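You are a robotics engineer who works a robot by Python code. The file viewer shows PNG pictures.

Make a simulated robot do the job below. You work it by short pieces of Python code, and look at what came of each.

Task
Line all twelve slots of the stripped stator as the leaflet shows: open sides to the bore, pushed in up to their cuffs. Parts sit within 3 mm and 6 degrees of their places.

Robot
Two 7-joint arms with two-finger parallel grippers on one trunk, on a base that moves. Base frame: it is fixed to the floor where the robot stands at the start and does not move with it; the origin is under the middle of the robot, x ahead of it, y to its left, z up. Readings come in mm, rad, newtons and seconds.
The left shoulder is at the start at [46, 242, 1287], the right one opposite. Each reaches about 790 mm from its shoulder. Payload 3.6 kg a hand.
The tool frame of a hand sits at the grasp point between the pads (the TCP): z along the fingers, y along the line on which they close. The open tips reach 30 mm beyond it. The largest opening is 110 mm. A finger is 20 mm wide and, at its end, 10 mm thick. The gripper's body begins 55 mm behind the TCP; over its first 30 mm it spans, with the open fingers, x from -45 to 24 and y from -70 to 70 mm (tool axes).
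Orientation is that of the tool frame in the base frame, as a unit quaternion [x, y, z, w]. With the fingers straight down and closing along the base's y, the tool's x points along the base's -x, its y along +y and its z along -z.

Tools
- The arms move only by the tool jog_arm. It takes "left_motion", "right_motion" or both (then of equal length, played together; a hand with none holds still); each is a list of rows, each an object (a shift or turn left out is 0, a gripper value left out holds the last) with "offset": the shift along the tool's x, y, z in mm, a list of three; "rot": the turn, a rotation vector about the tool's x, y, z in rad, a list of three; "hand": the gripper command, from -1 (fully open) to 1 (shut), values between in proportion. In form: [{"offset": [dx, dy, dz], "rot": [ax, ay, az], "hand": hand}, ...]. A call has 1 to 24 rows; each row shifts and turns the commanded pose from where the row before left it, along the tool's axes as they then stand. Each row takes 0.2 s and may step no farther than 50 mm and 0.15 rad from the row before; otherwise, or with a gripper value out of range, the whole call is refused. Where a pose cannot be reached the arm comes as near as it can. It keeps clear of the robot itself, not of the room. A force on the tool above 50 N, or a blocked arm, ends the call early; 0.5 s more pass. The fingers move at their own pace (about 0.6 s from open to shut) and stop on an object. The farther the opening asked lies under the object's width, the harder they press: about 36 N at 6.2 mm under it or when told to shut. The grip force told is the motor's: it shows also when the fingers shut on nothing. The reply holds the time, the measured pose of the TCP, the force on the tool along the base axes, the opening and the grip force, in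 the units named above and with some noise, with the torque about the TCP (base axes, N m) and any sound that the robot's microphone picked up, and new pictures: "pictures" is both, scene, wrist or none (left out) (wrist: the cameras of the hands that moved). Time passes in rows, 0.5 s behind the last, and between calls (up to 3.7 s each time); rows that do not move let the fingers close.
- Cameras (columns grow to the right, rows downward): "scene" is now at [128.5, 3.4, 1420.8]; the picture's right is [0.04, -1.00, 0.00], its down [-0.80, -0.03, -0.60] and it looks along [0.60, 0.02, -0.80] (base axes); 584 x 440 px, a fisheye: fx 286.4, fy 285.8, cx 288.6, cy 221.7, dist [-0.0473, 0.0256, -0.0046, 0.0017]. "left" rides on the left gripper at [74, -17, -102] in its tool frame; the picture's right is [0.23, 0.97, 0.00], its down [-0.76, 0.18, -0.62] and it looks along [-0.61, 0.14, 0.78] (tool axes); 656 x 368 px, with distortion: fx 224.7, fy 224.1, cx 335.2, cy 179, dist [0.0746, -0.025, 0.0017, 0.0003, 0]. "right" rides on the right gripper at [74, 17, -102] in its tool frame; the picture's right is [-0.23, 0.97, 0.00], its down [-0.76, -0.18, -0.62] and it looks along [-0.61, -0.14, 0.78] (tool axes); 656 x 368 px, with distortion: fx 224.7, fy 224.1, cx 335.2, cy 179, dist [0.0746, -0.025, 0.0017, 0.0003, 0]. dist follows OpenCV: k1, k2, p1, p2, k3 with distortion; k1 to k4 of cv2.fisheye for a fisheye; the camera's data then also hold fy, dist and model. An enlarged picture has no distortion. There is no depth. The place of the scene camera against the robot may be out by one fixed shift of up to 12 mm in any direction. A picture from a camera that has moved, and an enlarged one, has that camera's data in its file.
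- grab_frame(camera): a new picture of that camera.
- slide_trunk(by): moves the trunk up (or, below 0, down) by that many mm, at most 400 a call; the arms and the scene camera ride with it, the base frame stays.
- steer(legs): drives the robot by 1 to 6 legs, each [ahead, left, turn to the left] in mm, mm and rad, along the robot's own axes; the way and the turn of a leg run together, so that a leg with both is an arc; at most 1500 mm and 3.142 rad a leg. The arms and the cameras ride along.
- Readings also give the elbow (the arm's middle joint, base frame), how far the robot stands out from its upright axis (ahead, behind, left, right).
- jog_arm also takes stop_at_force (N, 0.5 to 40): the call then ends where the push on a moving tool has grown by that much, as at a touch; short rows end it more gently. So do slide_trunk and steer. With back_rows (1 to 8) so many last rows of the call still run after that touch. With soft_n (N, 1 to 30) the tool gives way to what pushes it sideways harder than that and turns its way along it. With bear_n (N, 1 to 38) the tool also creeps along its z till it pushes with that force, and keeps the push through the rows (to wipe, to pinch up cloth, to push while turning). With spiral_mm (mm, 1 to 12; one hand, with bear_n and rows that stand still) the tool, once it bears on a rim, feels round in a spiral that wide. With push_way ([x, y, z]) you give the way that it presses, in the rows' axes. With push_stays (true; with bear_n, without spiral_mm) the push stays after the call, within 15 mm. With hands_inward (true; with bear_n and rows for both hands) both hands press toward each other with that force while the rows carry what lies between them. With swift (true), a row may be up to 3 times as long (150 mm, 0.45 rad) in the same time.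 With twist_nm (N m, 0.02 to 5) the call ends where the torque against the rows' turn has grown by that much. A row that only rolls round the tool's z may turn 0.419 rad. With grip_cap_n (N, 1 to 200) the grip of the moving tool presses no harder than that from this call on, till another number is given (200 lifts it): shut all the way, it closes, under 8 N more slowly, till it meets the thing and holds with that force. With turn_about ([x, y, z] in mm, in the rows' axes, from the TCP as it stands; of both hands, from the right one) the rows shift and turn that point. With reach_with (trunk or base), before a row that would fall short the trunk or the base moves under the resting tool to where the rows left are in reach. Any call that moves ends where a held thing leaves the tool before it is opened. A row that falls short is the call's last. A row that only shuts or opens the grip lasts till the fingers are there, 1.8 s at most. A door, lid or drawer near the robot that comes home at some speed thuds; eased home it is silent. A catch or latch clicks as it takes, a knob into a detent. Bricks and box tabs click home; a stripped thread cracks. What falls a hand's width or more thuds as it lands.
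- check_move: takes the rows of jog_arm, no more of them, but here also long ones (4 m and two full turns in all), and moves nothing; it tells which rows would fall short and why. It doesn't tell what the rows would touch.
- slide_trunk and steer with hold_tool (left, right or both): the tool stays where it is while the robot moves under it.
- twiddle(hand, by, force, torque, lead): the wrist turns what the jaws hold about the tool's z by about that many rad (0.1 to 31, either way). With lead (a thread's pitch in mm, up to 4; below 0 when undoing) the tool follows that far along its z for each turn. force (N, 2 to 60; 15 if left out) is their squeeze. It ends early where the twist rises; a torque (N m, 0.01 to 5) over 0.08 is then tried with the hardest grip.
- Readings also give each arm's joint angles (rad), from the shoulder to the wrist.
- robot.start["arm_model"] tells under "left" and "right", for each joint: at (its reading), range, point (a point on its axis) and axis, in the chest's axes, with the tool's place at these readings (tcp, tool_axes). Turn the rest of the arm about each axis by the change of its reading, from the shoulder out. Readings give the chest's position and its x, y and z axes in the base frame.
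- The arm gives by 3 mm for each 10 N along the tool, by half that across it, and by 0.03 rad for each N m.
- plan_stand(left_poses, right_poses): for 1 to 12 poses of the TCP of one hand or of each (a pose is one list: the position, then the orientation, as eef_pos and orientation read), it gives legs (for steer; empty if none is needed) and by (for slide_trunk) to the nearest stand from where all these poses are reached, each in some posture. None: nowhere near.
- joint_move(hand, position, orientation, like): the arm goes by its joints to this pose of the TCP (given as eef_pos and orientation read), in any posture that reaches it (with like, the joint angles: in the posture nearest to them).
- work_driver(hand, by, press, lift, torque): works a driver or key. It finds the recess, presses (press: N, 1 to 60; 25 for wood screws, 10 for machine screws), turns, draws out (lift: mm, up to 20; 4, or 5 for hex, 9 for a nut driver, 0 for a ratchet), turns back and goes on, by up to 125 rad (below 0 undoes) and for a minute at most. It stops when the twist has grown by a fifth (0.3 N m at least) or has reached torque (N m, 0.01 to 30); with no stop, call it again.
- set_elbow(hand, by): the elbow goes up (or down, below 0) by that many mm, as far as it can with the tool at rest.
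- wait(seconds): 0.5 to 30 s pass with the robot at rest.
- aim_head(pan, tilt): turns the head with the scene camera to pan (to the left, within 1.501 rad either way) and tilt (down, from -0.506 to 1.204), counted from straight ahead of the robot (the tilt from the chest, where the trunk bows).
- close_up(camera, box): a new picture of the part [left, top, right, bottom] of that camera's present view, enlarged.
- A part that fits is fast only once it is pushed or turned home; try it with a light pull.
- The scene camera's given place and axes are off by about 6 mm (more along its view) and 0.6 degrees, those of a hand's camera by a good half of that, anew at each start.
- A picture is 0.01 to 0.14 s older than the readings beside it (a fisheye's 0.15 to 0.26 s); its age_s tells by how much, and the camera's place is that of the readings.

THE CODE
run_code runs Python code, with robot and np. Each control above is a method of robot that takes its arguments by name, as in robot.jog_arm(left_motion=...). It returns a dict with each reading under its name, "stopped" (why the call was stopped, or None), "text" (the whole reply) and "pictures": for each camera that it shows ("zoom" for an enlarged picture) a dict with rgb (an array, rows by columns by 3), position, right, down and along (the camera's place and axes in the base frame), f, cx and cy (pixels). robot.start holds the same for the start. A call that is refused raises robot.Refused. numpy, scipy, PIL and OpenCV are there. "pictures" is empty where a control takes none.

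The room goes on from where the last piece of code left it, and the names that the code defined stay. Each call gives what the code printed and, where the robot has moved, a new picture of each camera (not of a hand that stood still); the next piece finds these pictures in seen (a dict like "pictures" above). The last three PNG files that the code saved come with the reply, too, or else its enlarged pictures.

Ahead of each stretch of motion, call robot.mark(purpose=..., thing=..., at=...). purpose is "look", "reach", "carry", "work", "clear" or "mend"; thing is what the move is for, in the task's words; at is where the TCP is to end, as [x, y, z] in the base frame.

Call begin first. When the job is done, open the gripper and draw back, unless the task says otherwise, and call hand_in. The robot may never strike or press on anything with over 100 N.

Request:
begin()

```text
The code runs in /workdir/runs/start0.
clock: 0.0
left_eef_pos: [410.3, 255.4, 1311.9]
left_orientation: [-0.001, 1.0, 0.0, 0.001]
left_force: [0.4, 0.3, -0.6]
left_wrist_torque: [0.02, -0.02, 0.02]
left_width: 110.1
left_gripper_force: 0.0
left_joint angles: [2.48, 0.84, -1.979, 1.784, 2.861, -2.101, 1.588]
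left_elbow: [205.6, 456.0, 1451.2]
right_eef_pos: [329.2, -115.7, 1336.4]
right_orientation: [0.0, 1.0, 0.0, -0.001]
right_force: [-0.5, 0.1, 0.0]
right_wrist_torque: [0.0, -0.05, 0.05]
right_width: 110.2
right_gripper_force: 0.0
right_joint angles: [2.234, 0.576, -1.436, 1.923, -1.744, 2.257, -2.496]
right_elbow: [276.0, -384.2, 1445.9]
trunk travel left (down, up): [-402.0, 361.0]
robot x, y, heading: [0.7, -1.3, -0.0]
stands out: [463.0, 272.0, 531.0, 450.0]
chest position: [26.1, 0.4, 1288.2]
chest axes: [[0.9974, 0.0, -0.0722], [0.0, 1.0, -0.0001], [0.0722, 0.0001, 0.9974]]
head pan, tilt: [0.04, 0.929]
at 0 s; pictures: scene, right, left
```

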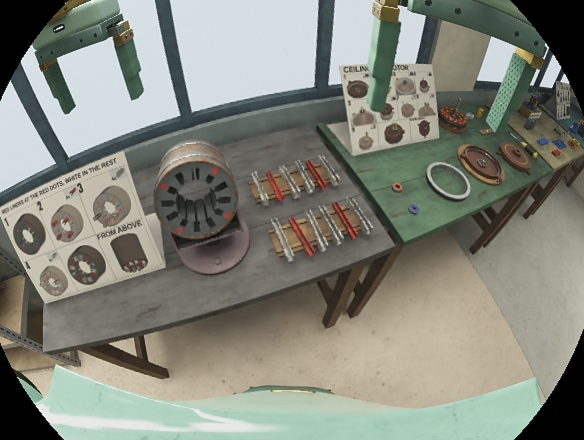

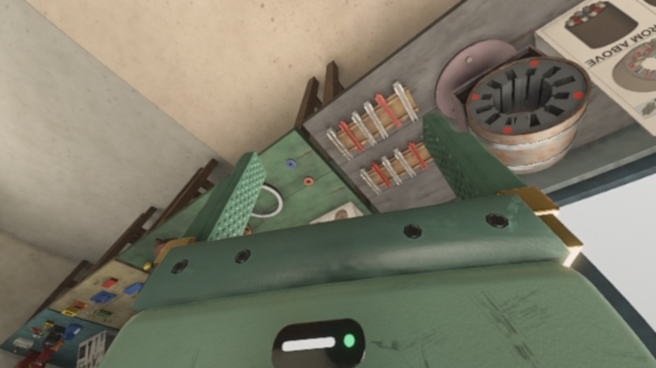

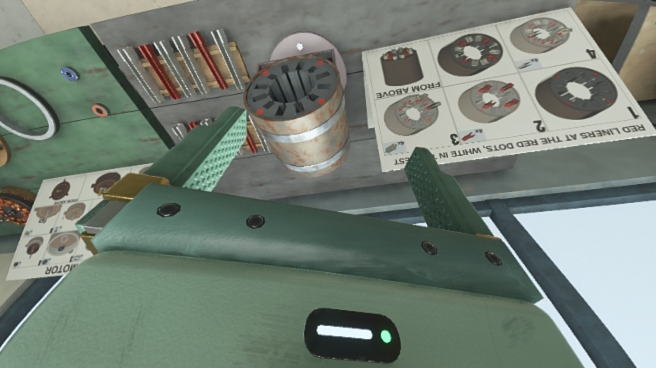

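```python
print(robot.start.keys())
print(robot.start['text'])
print(robot.start['arm_model'])
for k,v in robot.start['pictures'].items():
    print(k,{a:b for a,b in v.items() if a!='rgb'})
r=robot.close_up(camera='scene',box=[0,140,180,310])
r2=robot.close_up(camera='scene',box=[135,130,275,285])
r3=robot.close_up(camera='scene',box=[240,145,390,270])
print({a:b for a,b in r['pictures']['zoom'].items() if a!='rgb'})
```

```text
dict_keys(['stopped', 'text', 'clock', 'left_eef_pos', 'left_orientation', 'left_force', 'left_wrist_torque', 'left_width', 'left_gripper_force', 'left_joint angles', 'left_elbow', 'right_eef_pos', 'right_orientation', 'right_force', 'right_wrist_torque', 'right_width', 'right_gripper_force', 'right_joint angles', 'right_elbow', 'trunk travel left (down, up)', 'robot x, y, heading', 'stands out', 'chest position', 'chest axes', 'head pan, tilt', 'pictures', 'arm_model'])
clock: 0.0
left_eef_pos: [410.3, 255.4, 1311.9]
left_orientation: [-0.001, 1.0, 0.0, 0.001]
left_force: [0.4, 0.3, -0.6]
left_wrist_torque: [0.02, -0.02, 0.02]
left_width: 110.1
left_gripper_force: 0.0
left_joint angles: [2.48, 0.84, -1.979, 1.784, 2.861, -2.101, 1.588]
left_elbow: [205.6, 456.0, 1451.2]
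right_eef_pos: [329.2, -115.7, 1336.4]
right_orientation: [0.0, 1.0, 0.0, -0.001]
right_force: [-0.5, 0.1, 0.0]
right_wrist_torque: [0.0, -0.05, 0.05]
right_width: 110.2
right_gripper_force: 0.0
right_joint angles: [2.234, 0.576, -1.436, 1.923, -1.744, 2.257, -2.496]
right_elbow: [276.0, -384.2, 1445.9]
trunk travel left (down, up): [-402.0, 361.0]
robot x, y, heading: [0.7, -1.3, -0.0]
stands out: [463.0, 272.0, 531.0, 450.0]
chest position: [26.1, 0.4, 1288.2]
chest axes: [[0.9974, 0.0, -0.0722], [0.0, 1.0, -0.0001], [0.0722, 0.0001, 0.9974]]
head pan, tilt: [0.04, 0.929]
{'left': {'at': [2.48064, 0.83898, -1.97973, 1.78442, 2.8599, -2.10138, 1.58773], 'range': [[-1.15192, 2.96706], [-0.40143, 2.56563], [-2.56563, 2.56563], [0.03491, 2.51327], [-2.86234, 2.86234], [-2.86234, 2.86234], [-3.00197, 3.00197]], 'point': [[19.4, 173.6, 0.2], [19.4, 241.6, 0.2], [57.8, 311.3, 49.6], [168.7, 455.9, 173.5], [242.9, 403.5, 206.6], [366.2, 255.3, 241.2], [370.2, 255.3, 186.3]], 'axis': [[0.0, -1.0, -0.0001], [-0.7896, 0.0, 0.6136], [-0.41, -0.7439, -0.5277], [0.543, 0.2657, -0.7965], [-0.6293, 0.7569, -0.1765], [-0.9003, 0.0138, 0.4351], [-0.0735, 0.0006, 0.9973]], 'slides': [False, False, False, False, False, False, False], 'tcp': [380.1, 255.2, 51.7], 'tool_axes': [[-0.9973, -0.0012, -0.0735], [-0.0012, 1.0, -0.0006], [0.0735, -0.0006, -0.9973]]}, 'right': {'at': [2.2342, 0.57613, -1.43641, 1.92423, -1.74323, 2.25671, -2.49634], 'range': [[-1.15192, 2.96706], [-0.40143, 2.56563], [-2.56563, 2.56563], [0.03491, 2.51327], [-2.86234, 2.86234], [-2.86234, 2.86234], [-3.00197, 3.00197]], 'point': [[19.4, -173.8, 0.2], [19.4, -241.8, 0.2], [81.3, -292.8, 48.6], [235.5, -387.5, 174.2], [265.6, -304.8, 214.2], [283.8, -115.2, 259.7], [287.7, -115.2, 204.8]], 'axis': [[0.0, -1.0, -0.0001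], [0.6161, 0.0001, -0.7877], [0.6605, -0.5448, 0.5166], [-0.6681, -0.1125, 0.7356], [0.0929, 0.9682, 0.2324], [-0.4841, 0.6917, -0.5359], [0.0716, 0.0004, -0.9974]], 'slides': [False, False, False, False, False, False, False], 'tcp': [297.4, -115.1, 70.2], 'tool_axes': [[-0.9974, -0.0006, -0.0716], [-0.0007, 1.0, 0.0004], [0.0716, 0.0004, -0.9974]]}}
scene {'position': array([ 128.5,    3.4, 1420.8]), 'right': array([ 0.0398, -0.9992,  0.    ]), 'down': array([-0.8006, -0.0319, -0.5983]), 'along': array([ 0.5978,  0.0238, -0.8013]), 'f': 286.4, 'cx': 288.6, 'cy': 221.7, 'fy': 285.8, 'dist': array([-0.0473,  0.0256, -0.0046,  0.0017]), 'model': 'fisheye', 'age_s': 0.221}
right {'position': array([ 254.8,  -98.9, 1437.1]), 'right': array([2.262e-01, 9.741e-01, 7.000e-04]), 'down': array([ 0.7629, -0.1777,  0.6217]), 'along': array([ 0.6057, -0.1401, -0.7833]), 'f': 224.7, 'cx': 335.2, 'cy': 179.0, 'fy': 224.1, 'dist': array([ 0.0746, -0.025 ,  0.0017,  0.0003,  0.    ]), 'model': 'radial', 'age_s': 0.106}
left {'position': array([ 335.8,  238.7, 1412.6]), 'right': array([-0.2284,  0.9736, -0.0011]), 'down': array([0.761 , 0.1792, 0.6234]), 'along': array([ 0.6071,  0.1416, -0.7819]), 'f': 224.7, 'cx': 335.2, 'cy': 179.0, 'fy': 224.1, 'dist': array([ 0.0746, -0.025 ,  0.0017,  0.0003,  0.    ]), 'model': 'radial', 'age_s': 0.099}
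{'position': array([ 128.5,    3.4, 1420.8]), 'right': array([ 0.0398, -0.9992,  0.    ]), 'down': array([-0.8006, -0.0319, -0.5983]), 'along': array([ 0.5978,  0.0238, -0.8013]), 'f': 420.2, 'cx': 752.5, 'cy': 282.1, 'age_s': 0.221}
at 0 s; pictures: 002_zoom.png, 003_zoom.png, 004_zoom.png
```

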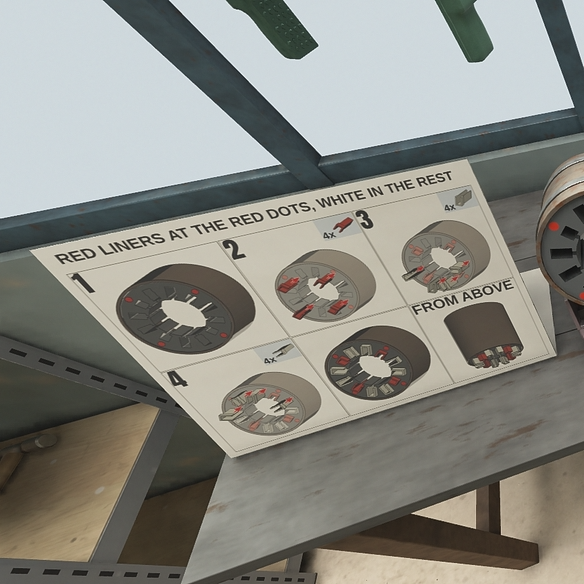

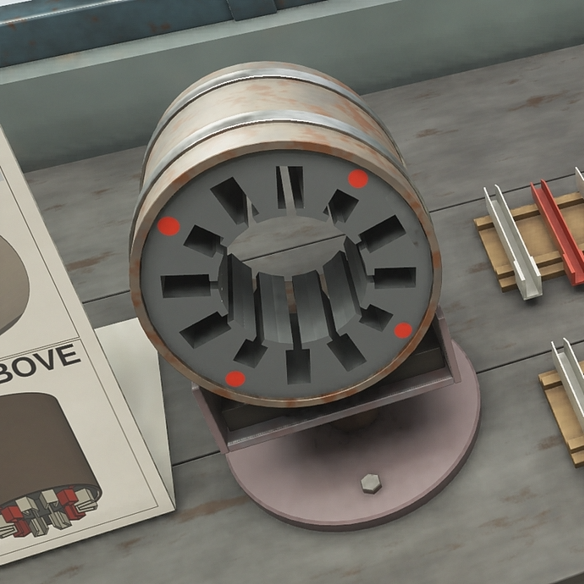

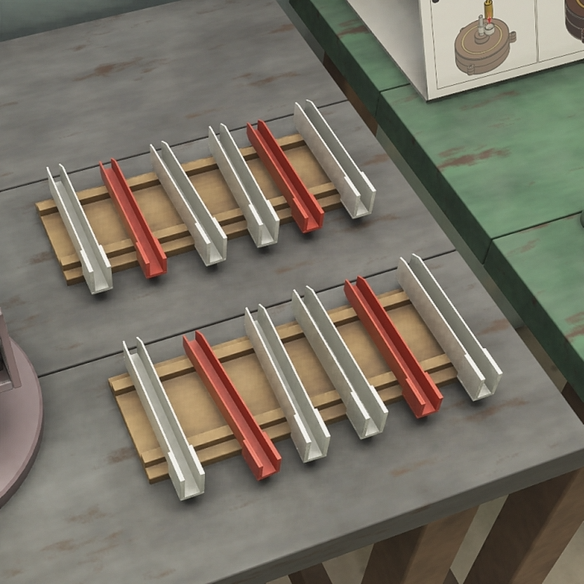

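```python
from PIL import Image
import cv2
def zoom(cam,box,name=None):
    r=robot.close_up(camera=cam,box=[float(b) for b in box])
    p=r['pictures']['zoom']
    if name: Image.fromarray(p['rgb']).save(name)
    return p
a=zoom('left',[440,0,656,140])
b=zoom('left',[360,30,530,160])
c=zoom('scene',[50,175,140,250],'c.png')
Image.fromarray(a['rgb'][::-1,::-1]).save('a.png');Image.fromarray(b['rgb'][::-1,::-1]).save('b.png')
print(a['rgb'].shape,c['rgb'].shape)
```

```text
(373, 656, 3) (584, 584, 3)
at 0 s; pictures: c.png, a.png, b.png
```

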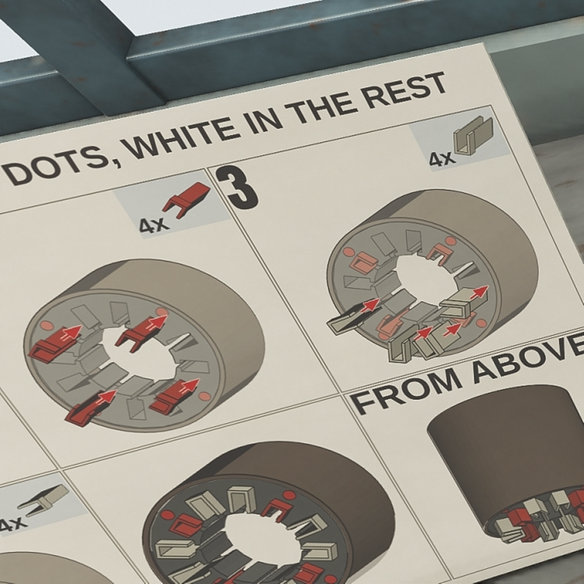

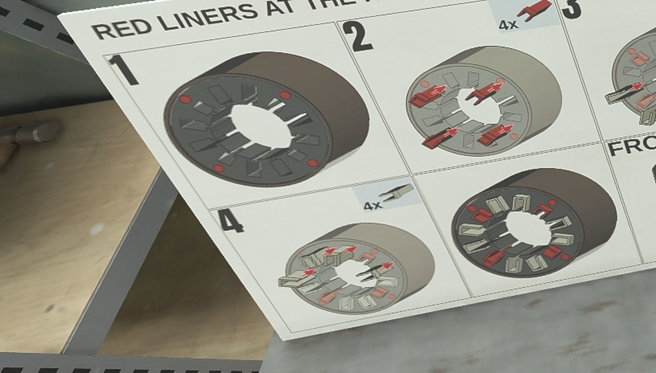

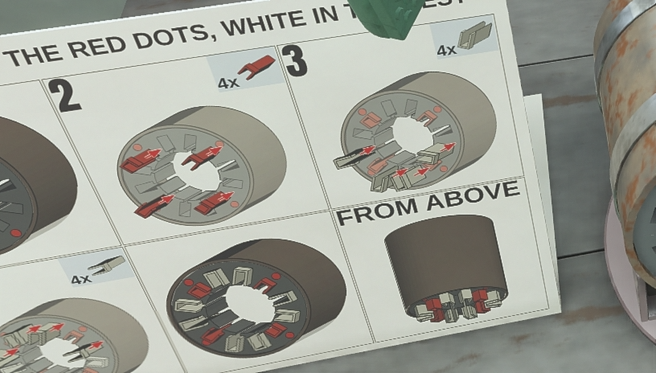

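```python
ims=[]
for box in ([455,70,535,135],[378,82,458,147],[505,8,585,63],[430,22,510,87]):
    p=zoom('left',box); ims.append(p['rgb'][::-1,::-1]); print(p['rgb'].shape)
Image.fromarray(np.vstack(ims[:2])).save('a.png');Image.fromarray(np.vstack(ims[2:])).save('b.png')
ims=[]
for box in ([85,180,135,230],[25,250,75,300],[62,238,112,288],[102,225,152,280]):
    p=zoom('scene',box); ims.append(p['rgb'][:584,:584]); print(p['rgb'].shape)
Image.fromarray(np.vstack([np.hstack(ims[:2]),np.hstack(ims[2:])])).save('c.png')
```

```text
(373, 656, 3)
(373, 656, 3)
(373, 656, 3)
(373, 656, 3)
(584, 584, 3)
(584, 584, 3)
(584, 584, 3)
(584, 584, 3)
at 0 s; pictures: a.png, b.png, c.png
```

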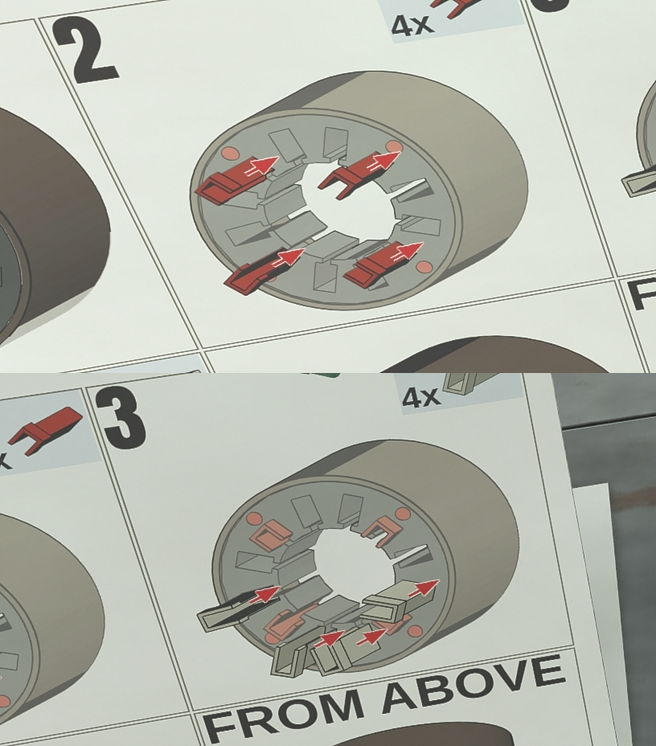

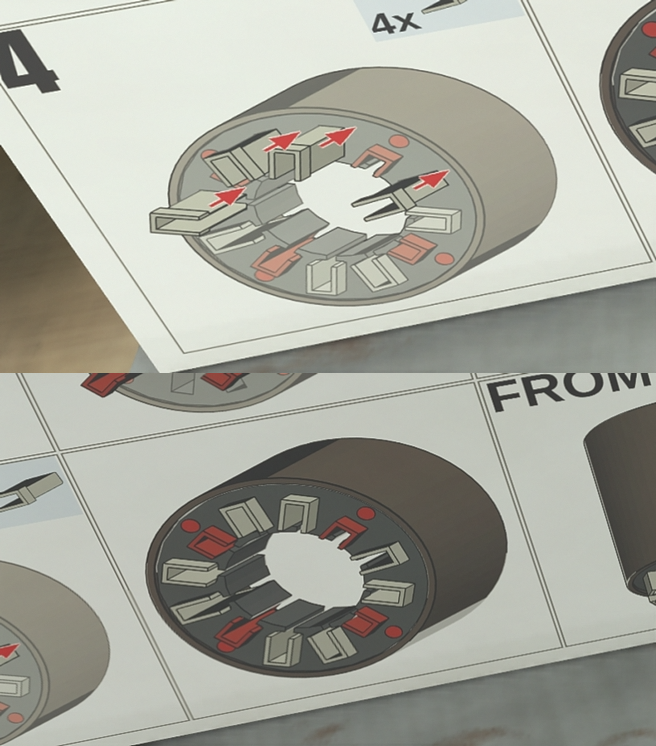

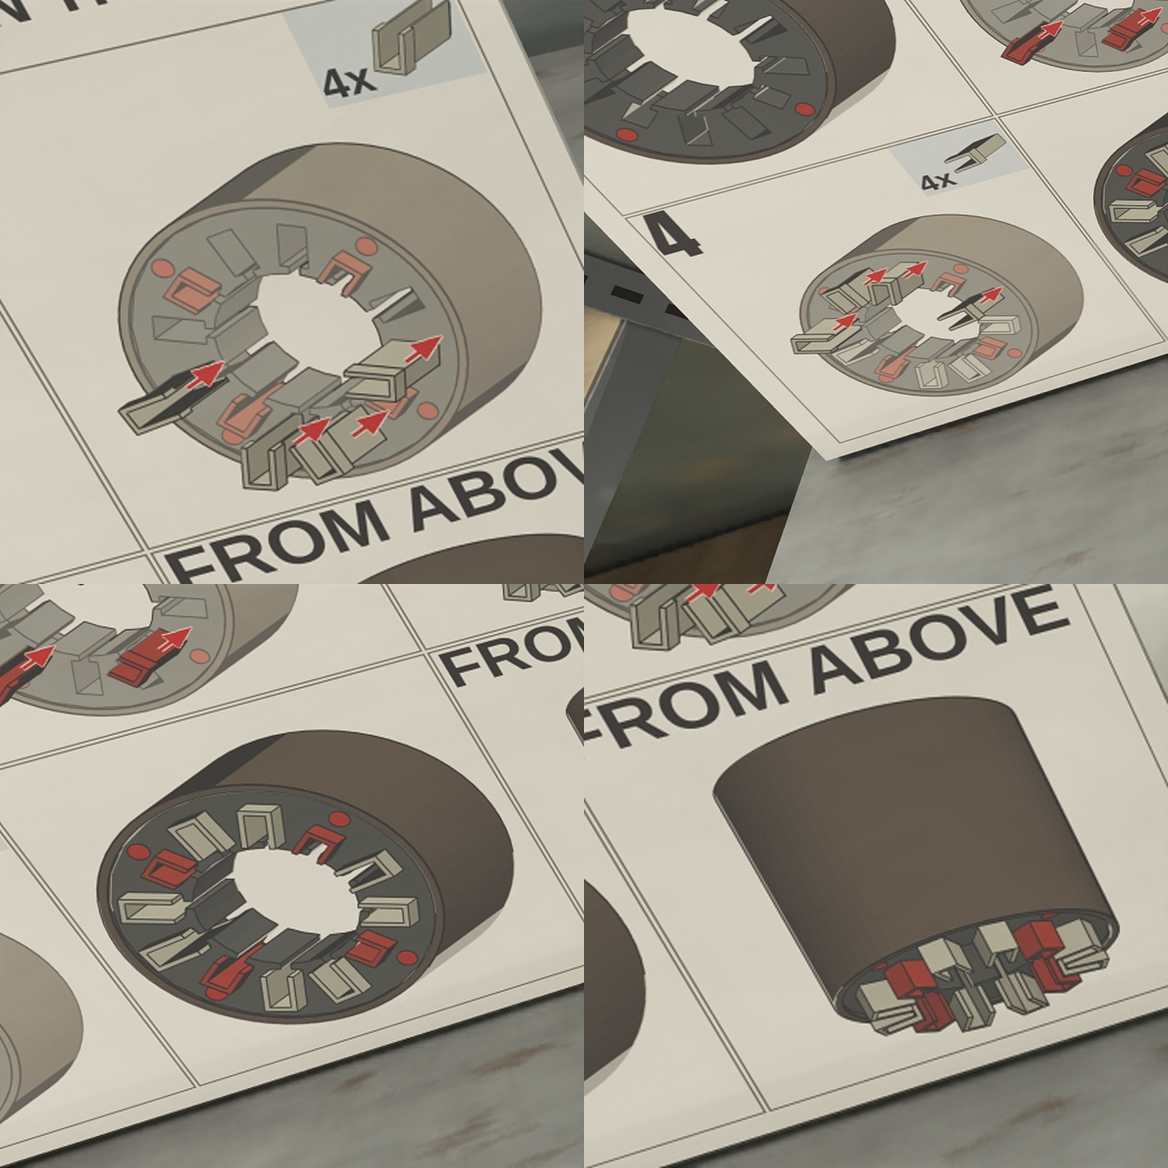

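```python
import pickle
S0=zoom('scene',[148,150,246,248],'s0.png')
L0=zoom('left',[235,52,355,122],'l0.png')
R0=zoom('right',[460,52,600,142],'r0.png')
for p in (S0,L0,R0): print({a:b for a,b in p.items() if a!='rgb'})
```

```text
{'position': array([ 128.5,    3.4, 1420.8]), 'right': array([ 0.0398, -0.9992,  0.    ]), 'down': array([-0.8006, -0.0319, -0.5983]), 'along': array([ 0.5978,  0.0238, -0.8013]), 'f': 1439.9, 'cx': 800.7, 'cy': 423.4, 'age_s': 0.221}
{'position': array([ 335.8,  238.7, 1412.6]), 'right': array([-0.2284,  0.9736, -0.0011]), 'down': array([0.761 , 0.1792, 0.6234]), 'along': array([ 0.6071,  0.1416, -0.7819]), 'f': 1219.2, 'cx': 542.1, 'cy': 678.7, 'age_s': 0.099}
{'position': array([ 254.8,  -98.9, 1437.1]), 'right': array([2.262e-01, 9.741e-01, 7.000e-04]), 'down': array([ 0.7629, -0.1777,  0.6217]), 'along': array([ 0.6057, -0.1401, -0.7833]), 'f': 954.6, 'cx': -461.8, 'cy': 524.4, 'age_s': 0.106}
at 0 s; pictures: s0.png, l0.png, r0.png
```

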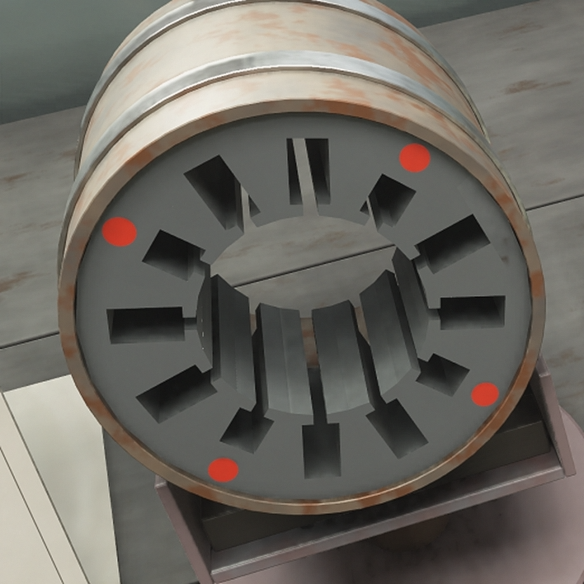

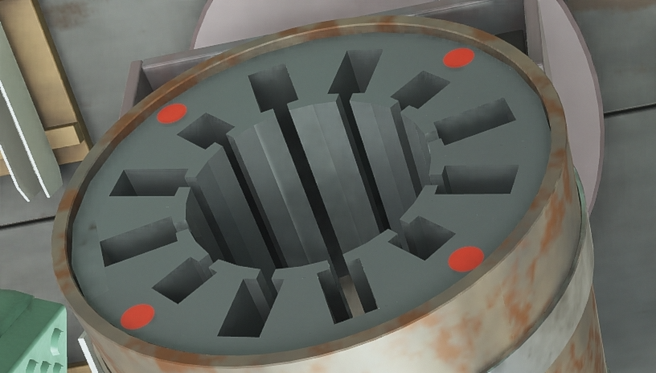

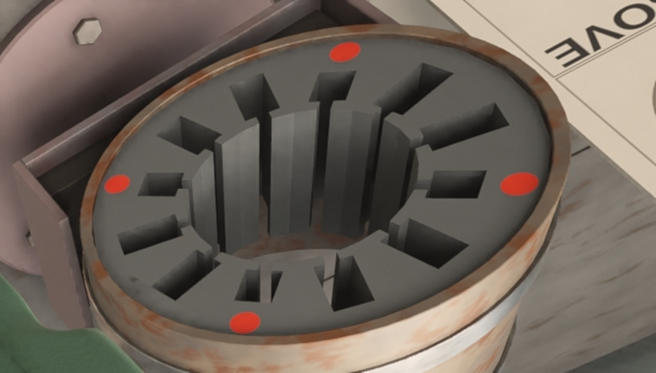

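```python
from scipy.spatial.transform import Rotation as Rot
from scipy.optimize import least_squares
from scipy import ndimage as ndi
np.set_printoptions(precision=3,suppress=True,linewidth=160)
def ray(p,u,v):
    d=p['along']+p['right']*(u-p['cx'])/p['f']+p['down']*(v-p['cy'])/p['f']
    return p['position'],d/np.linalg.norm(d)
def proj(p,X):
    X=np.asarray(X,float)-p['position']
    z=X@p['along']
    return np.stack([p['cx']+p['f']*(X@p['right'])/z,p['cy']+p['f']*(X@p['down'])/z],-1)
def tri(rays):
    A=np.zeros((3,3));b=np.zeros(3)
    for o,d in rays:
        M=np.eye(3)-np.outer(d,d);A+=M;b+=M@o
    X=np.linalg.solve(A,b)
    return X,[np.linalg.norm(np.cross(X-o,d)) for o,d in rays]
def reddots(p):
    im=p['rgb'].astype(int)
    m=(im[...,0]>140)&(im[...,0]-im[...,1]>90)
    l,n=ndi.label(m)
    out=[]
    for i in range(1,n+1):
        if (l==i).sum()>150:
            y,x=ndi.center_of_mass(l==i);out.append((x,y))
    return np.array(out)
ds,dl,dr=reddots(S0),reddots(L0),reddots(R0)
print(ds,dl,dr)
# scene order: upper right, upper left, lower right, lower left
pairs=[(0,3,3),(1,2,1),(2,1,2),(3,0,0)]
P=[]
for a,b,c in pairs:
    X,e=tri([ray(S0,*ds[a]),ray(L0,*dl[b]),ray(R0,*dr[c])]);P.append(X);print(X,e)
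    print('  LR',tri([ray(L0,*dl[b]),ray(R0,*dr[c])]))
P=np.array(P);C=P.mean(0);n=np.linalg.svd(P-C)[2][2];print(C,n,np.linalg.norm(P-C,axis=1))
SA=zoom('scene',[266,185,378,275],'s0.png')
LA=zoom('left',[110,20,255,110],'l0.png')
RA=zoom('right',[315,75,445,165],'r0.png')
```

```text
[[414.091 157.613]
 [119.047 231.433]
 [484.476 393.961]
 [222.727 469.572]] [[458.255  57.314]
 [171.449 112.933]
 [465.384 258.441]
 [137.257 316.076]] [[344.514  51.447]
 [518.85  183.523]
 [116.723 183.701]
 [244.594 322.128]]
[ 501.728  153.821 1066.974] [np.float64(2.597106280201146), np.float64(2.536571017846182), np.float64(2.322827854167053)]
  LR (array([ 502.439,  153.391, 1063.674]), [np.float64(1.7263112420949307), np.float64(1.726311242094886)])
[ 462.437  245.203 1067.005] [np.float64(3.2269012626852938), np.float64(1.9827894679139582), np.float64(3.1719626800362093)]
  LR (array([ 463.464,  244.869, 1063.192]), [np.float64(1.6918900342082184), np.float64(1.6918900342084522)])
[471.094 140.454 972.402] [np.float64(1.724684633204075), np.float64(2.2980414023502895), np.float64(2.203662485881946)]
  LR (array([471.443, 139.975, 970.005]), [np.float64(1.940836985714172), np.float64(1.9408369857142629)])
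[431.756 232.204 972.282] [np.float64(2.5726179502790423), np.float64(1.8379953054175813), np.float64(2.8849492322352823)]
  LR (array([432.327, 231.548, 969.661]), [np.float64(1.8871882262587723), np.float64(1.887188226258665)])
[ 466.754  192.92  1019.666] [ 0.867  0.372 -0.333] [70.64  70.662 70.749 70.805]
at 0 s; pictures: s0.png, l0.png, r0.png
```

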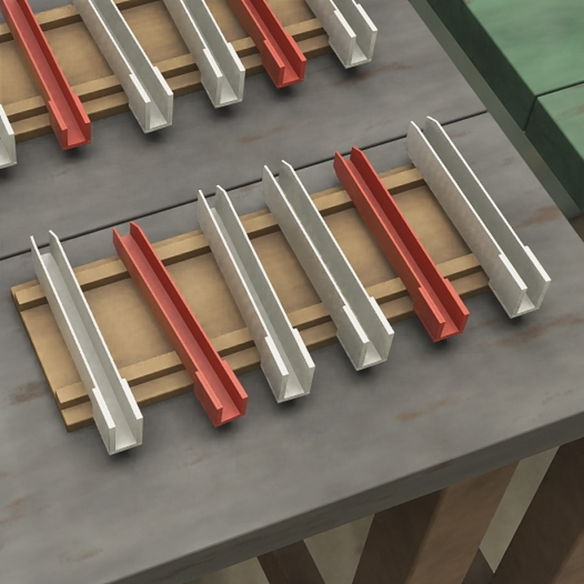

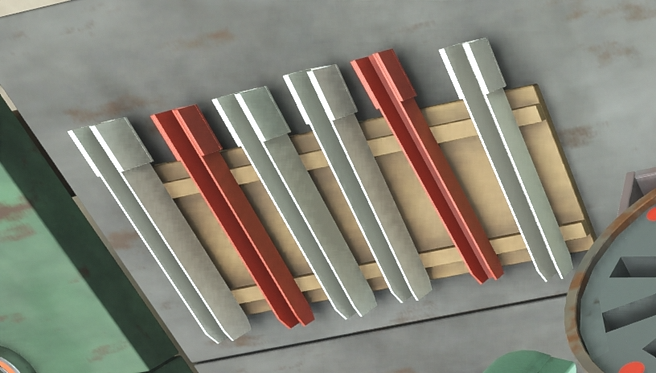

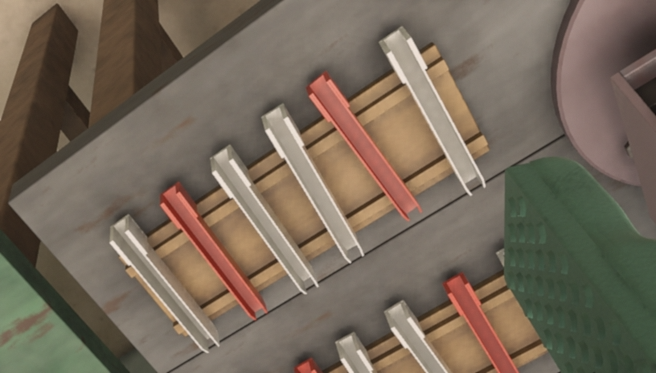

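```python
SB=zoom('scene',[264,212,320,268],'s0.png')
LB=zoom('left',[175,24,255,94],'l0.png')
RB=zoom('right',[360,78,440,134],'r0.png')
```

```text
at 0 s; pictures: s0.png, l0.png, r0.png
```

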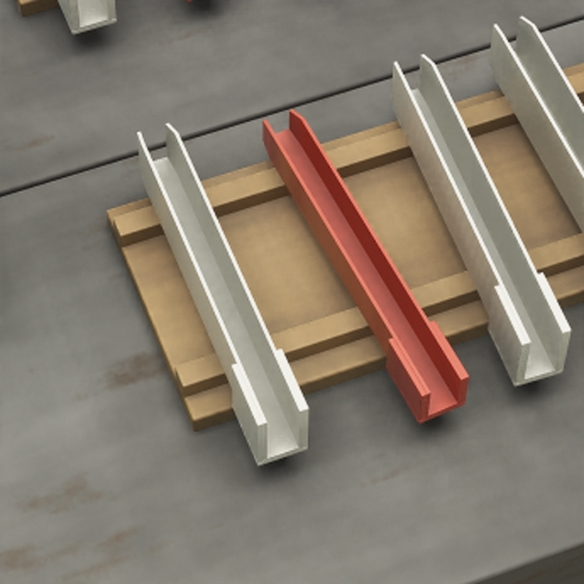

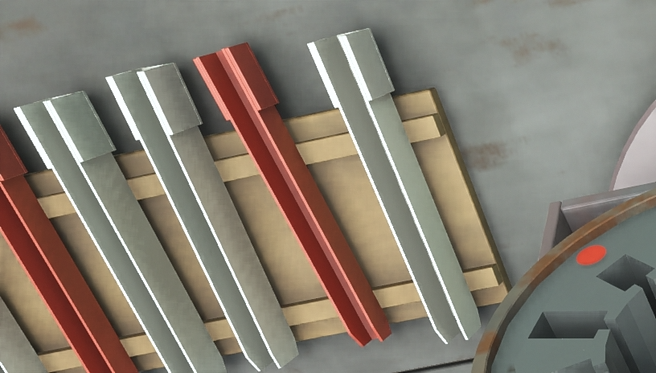

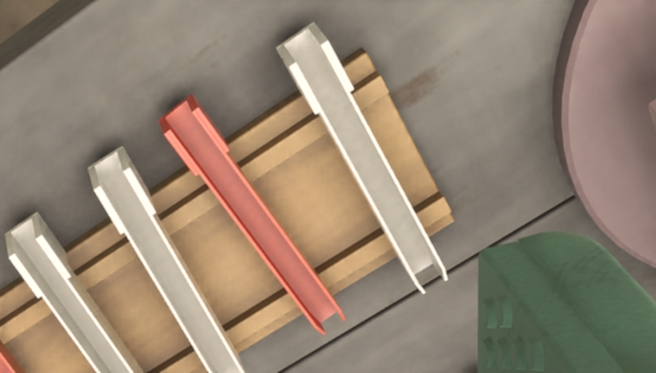

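```python
def T3(s=None,l=None,r=None,ps=None):
    ps=ps or (SB,LB,RB)
    rays=[ray(p,*q) for p,q in zip(ps,(s,l,r)) if q is not None]
    X,e=tri(rays);return X,np.round(e,1)
pts={
'w cuff top left rear':T3((257,426),(346,34),(310,25)),
'w cuff top right rear':T3((308,411),(307,43),(277,48)),
'w cuff top left front':T3((232,365),(372,100),(355,88)),
'w cuff top right front':T3((283,349),(334,109),(313,116)),
'w cuff bot left rear':T3((258,465),(371,28),None),
'w tip left':T3((139,133),(466,339),(446,279)),
'w tip right':T3((167,124),(446,343),(423,293)),
'r cuff top left rear':T3((420,395),(229,47),(200,105)),
'r cuff top right rear':T3((468,376),(193,58),(160,121)),
'r cuff bot left rear':T3((419,422),(248,42),None),
'r tip left':T3((265,119),(383,340),(344,320)),
'r tip right':T3((292,110),(363,346),(323,333)),
'rack corner':T3((191,419),(430,94),(366,53)),
}
for k,v in pts.items(): print(k,v)
```

```text
w cuff top left rear (array([447.681,  16.774, 849.326]), array([4. , 1.5, 3.7]))
w cuff top right rear (array([452.939,   2.742, 851.232]), array([3.1, 0.9, 3.1]))
w cuff top left front (array([468.12 ,  27.62 , 855.765]), array([0.8, 2.3, 1.7]))
w cuff top right front (array([475.401,  12.157, 854.171]), array([0.5, 2.5, 2. ]))
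w cuff bot left rear (array([446.971,  19.4  , 831.103]), array([1.7, 1.7]))
w tip left (array([555.032,  61.569, 854.135]), array([1.1, 2.5, 1.6]))
w tip right (array([559.306,  52.619, 853.6  ]), array([1.2, 2.7, 1.8]))
r cuff top left rear (array([464.139, -29.002, 847.964]), array([1.3, 2.6, 1.6]))
r cuff top right rear (array([470.23 , -43.981, 846.723]), array([2.5, 1.7, 1.4]))
r cuff bot left rear (array([463.518, -29.401, 831.058]), array([2.1, 2.1]))
r tip left (array([568.267,  21.698, 845.49 ]), array([1.8, 3.5, 1.7]))
r tip right (array([572.844,  12.777, 845.066]), array([1.7, 3.1, 1.4]))
rack corner (array([467.38 ,  39.844, 824.057]), array([0.4, 1.9, 1.8]))
at 0 s; pictures: none, as the robot has not moved
```

```python
lib=r'''
import numpy as np, cv2
from scipy.spatial.transform import Rotation as Rot
from scipy.optimize import least_squares
from scipy import ndimage as ndi
from PIL import Image
def rectify(p,O,ex,ey,xr,yr,s=8):
    xs=np.arange(xr[0],xr[1],1/s);ys=np.arange(yr[1],yr[0],-1/s)
    X,Y=np.meshgrid(xs,ys)
    W=O+X[...,None]*ex+Y[...,None]*ey
    uv=proj(p,W).astype(np.float32)
    return cv2.remap(p['rgb'],uv[...,0],uv[...,1],cv2.INTER_CUBIC)
'''
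exec(lib)
a=n*np.sign(n[0])
ex=np.cross(a,[0,0,1]);ex/=np.linalg.norm(ex);ey=np.cross(ex,a)
print(ex,ey,a)
q=(P-C)@np.c_[ex,ey];print(q,np.degrees(np.arctan2(q[:,1],q[:,0])))
# homography rectification from the dots, radius 70.7
ang=np.radians([60,150,-30,240])
tgt=np.c_[500+6*70.7*np.cos(ang),500-6*70.7*np.sin(ang)].astype(np.float32)
H=cv2.getPerspectiveTransform(ds.astype(np.float32),tgt)
Image.fromarray(cv2.warpPerspective(S0['rgb'],H,(1000,1000),flags=cv2.INTER_CUBIC)).save('a.png')
H=cv2.getPerspectiveTransform(dl[[3,2,1,0]].astype(np.float32),tgt)
Image.fromarray(cv2.warpPerspective(L0['rgb'],H,(1000,1000),flags=cv2.INTER_CUBIC)).save('b.png')
```

```text
[ 0.394 -0.919  0.   ] [0.306 0.131 0.943] [ 0.867  0.372 -0.333]
[[ 49.724  50.175]
 [-49.747  50.183]
 [ 49.926 -50.129]
 [-49.902 -50.23 ]] [  45.259  134.75   -45.116 -134.813]
at 0 s; pictures: a.png, b.png
```

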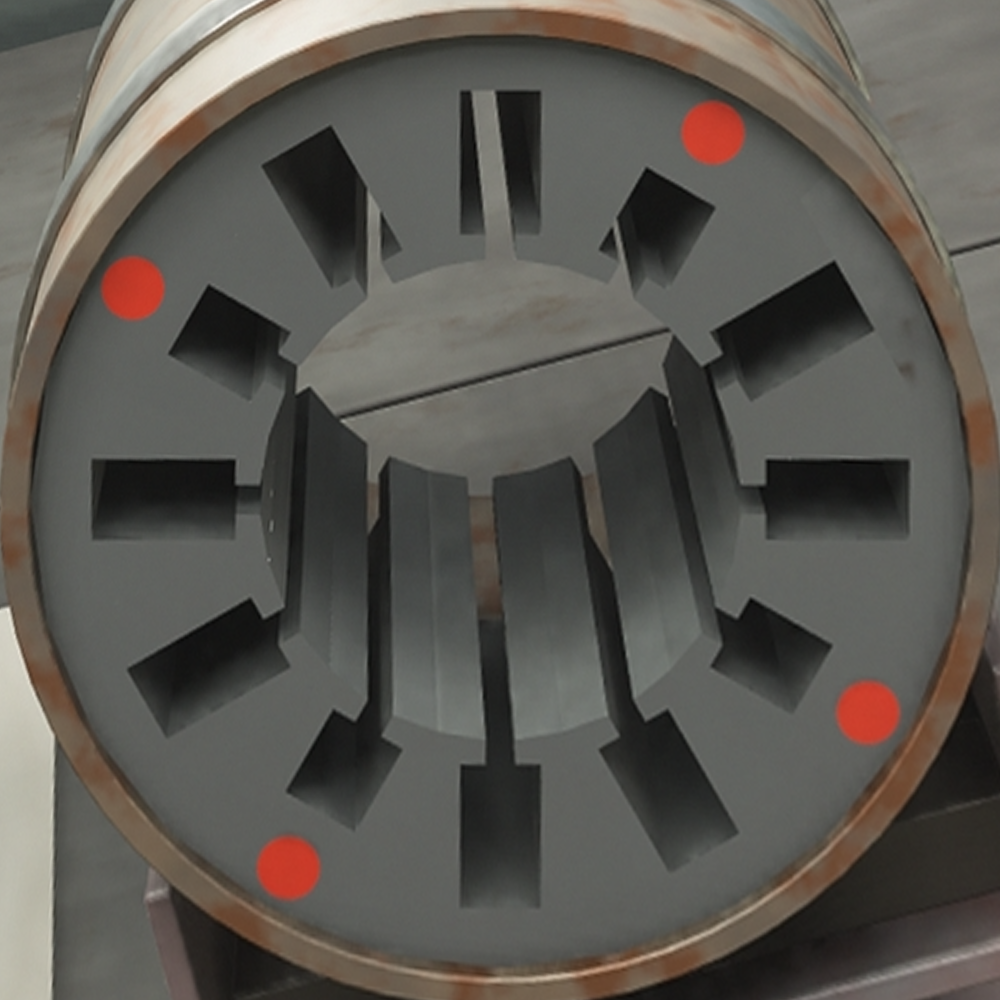

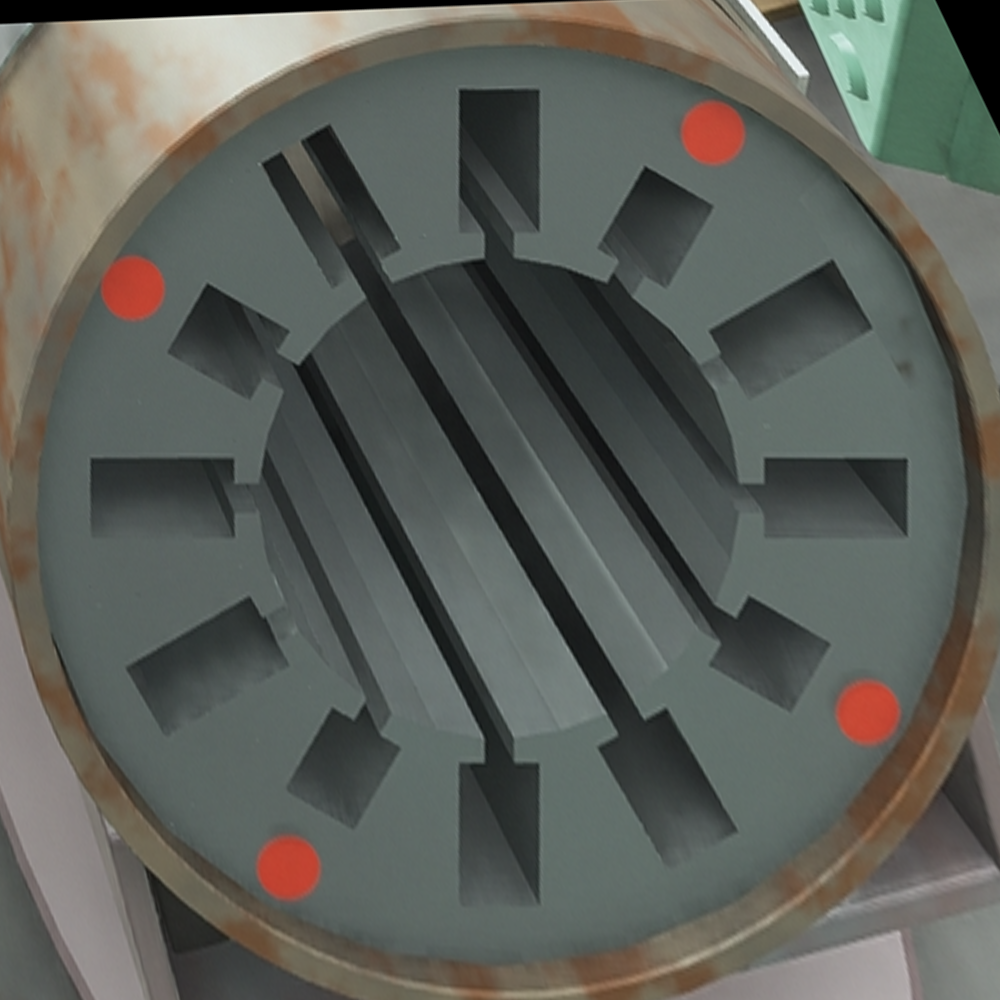

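```python
p=zoom('scene',[20,0,160,125],'a.png')
p=zoom('scene',[340,0,570,150],'b.png')
p=zoom('right',[150,90,580,300],'c.png')
```

```text
at 0 s; pictures: a.png, b.png, c.png
```

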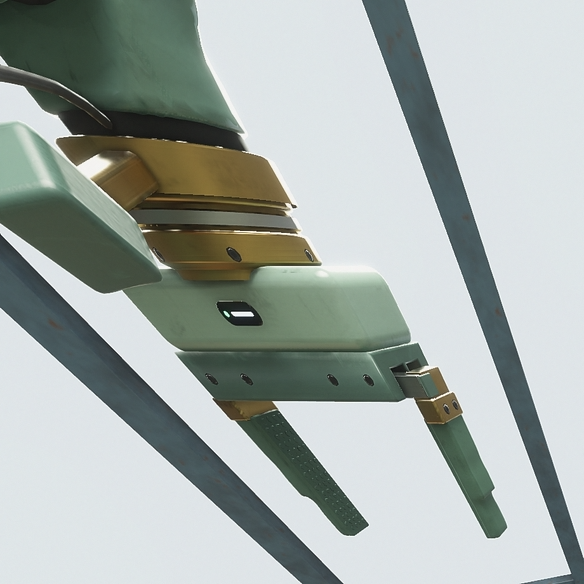

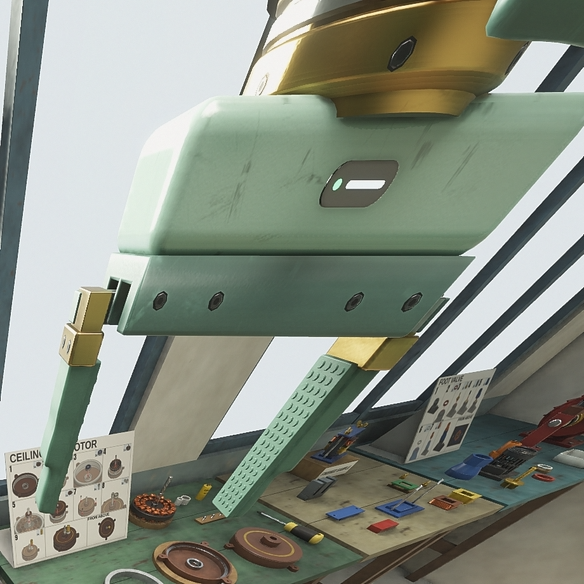

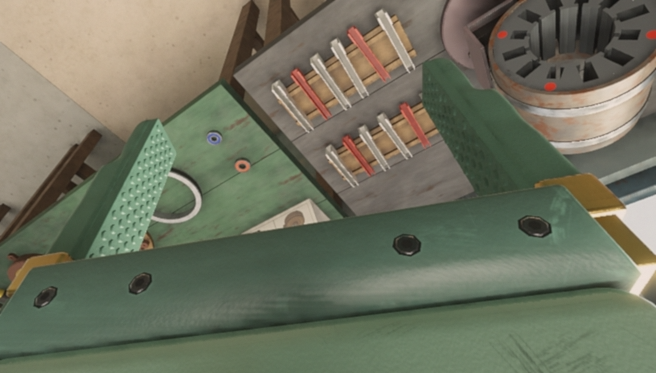

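```python
st=robot.start
def pose(r,h='right'):
    return np.array(r[h+'_eef_pos'],float),Rot.from_quat(r[h+'_orientation']).as_matrix()
pR,RR=pose(st)
p1=zoom('right',[170,135,290,255]);p2=zoom('right',[400,100,540,210])
def grid(im,xr,yr,s,step=10):
    im=im.copy()
    for x in range(int(np.ceil(xr[0]/step)*step),int(xr[1]),step):
        u=int((x-xr[0])*s);im[:,u]=im[:,u]*0.5+np.array([255,255,0])*0.5;cv2.putText(im,str(x),(u+2,12),0,0.4,(255,255,0),1)
    for y in range(int(np.ceil(yr[0]/step)*step),int(yr[1]),step):
        v=min(int((yr[1]-y)*s),im.shape[0]-1);im[v]=im[v]*0.5+np.array([255,255,0])*0.5;cv2.putText(im,str(y),(2,v-2),0,0.4,(255,255,0),1)
    return im
i1=grid(rectify(p1,pR-55*RR[:,1],RR[:,2],RR[:,0],(-50,45),(-25,25),8),(-50,45),(-25,25),8)
i2=grid(rectify(p2,pR+55*RR[:,1],RR[:,2],RR[:,0],(-50,45),(-25,25),8),(-50,45),(-25,25),8)
Image.fromarray(np.vstack([i1,i2])).save('a.png')
yaw=np.arctan2(a[1],a[0]);U=np.array([np.cos(yaw),np.sin(yaw),0]);V=np.array([-np.sin(yaw),np.cos(yaw),0]);Z=np.array([0,0,1.])
print(np.degrees(yaw))
ST=zoom('scene',[30,60,430,400])
Image.fromarray(grid(rectify(ST,np.array([0,0,818.]),-V,U,(-600,700),(200,1000),1),(-600,700),(200,1000),1,100)).save('b.png')
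SR=zoom('scene',[240,145,390,270])
Image.fromarray(grid(rectify(SR,np.array([0,0,853.]),-V,U,(130,450),(390,720),3),(130,450),(390,720),3,20)).save('c.png')
```

```text
23.22748119650565
at 0 s; pictures: a.png, b.png, c.png
```

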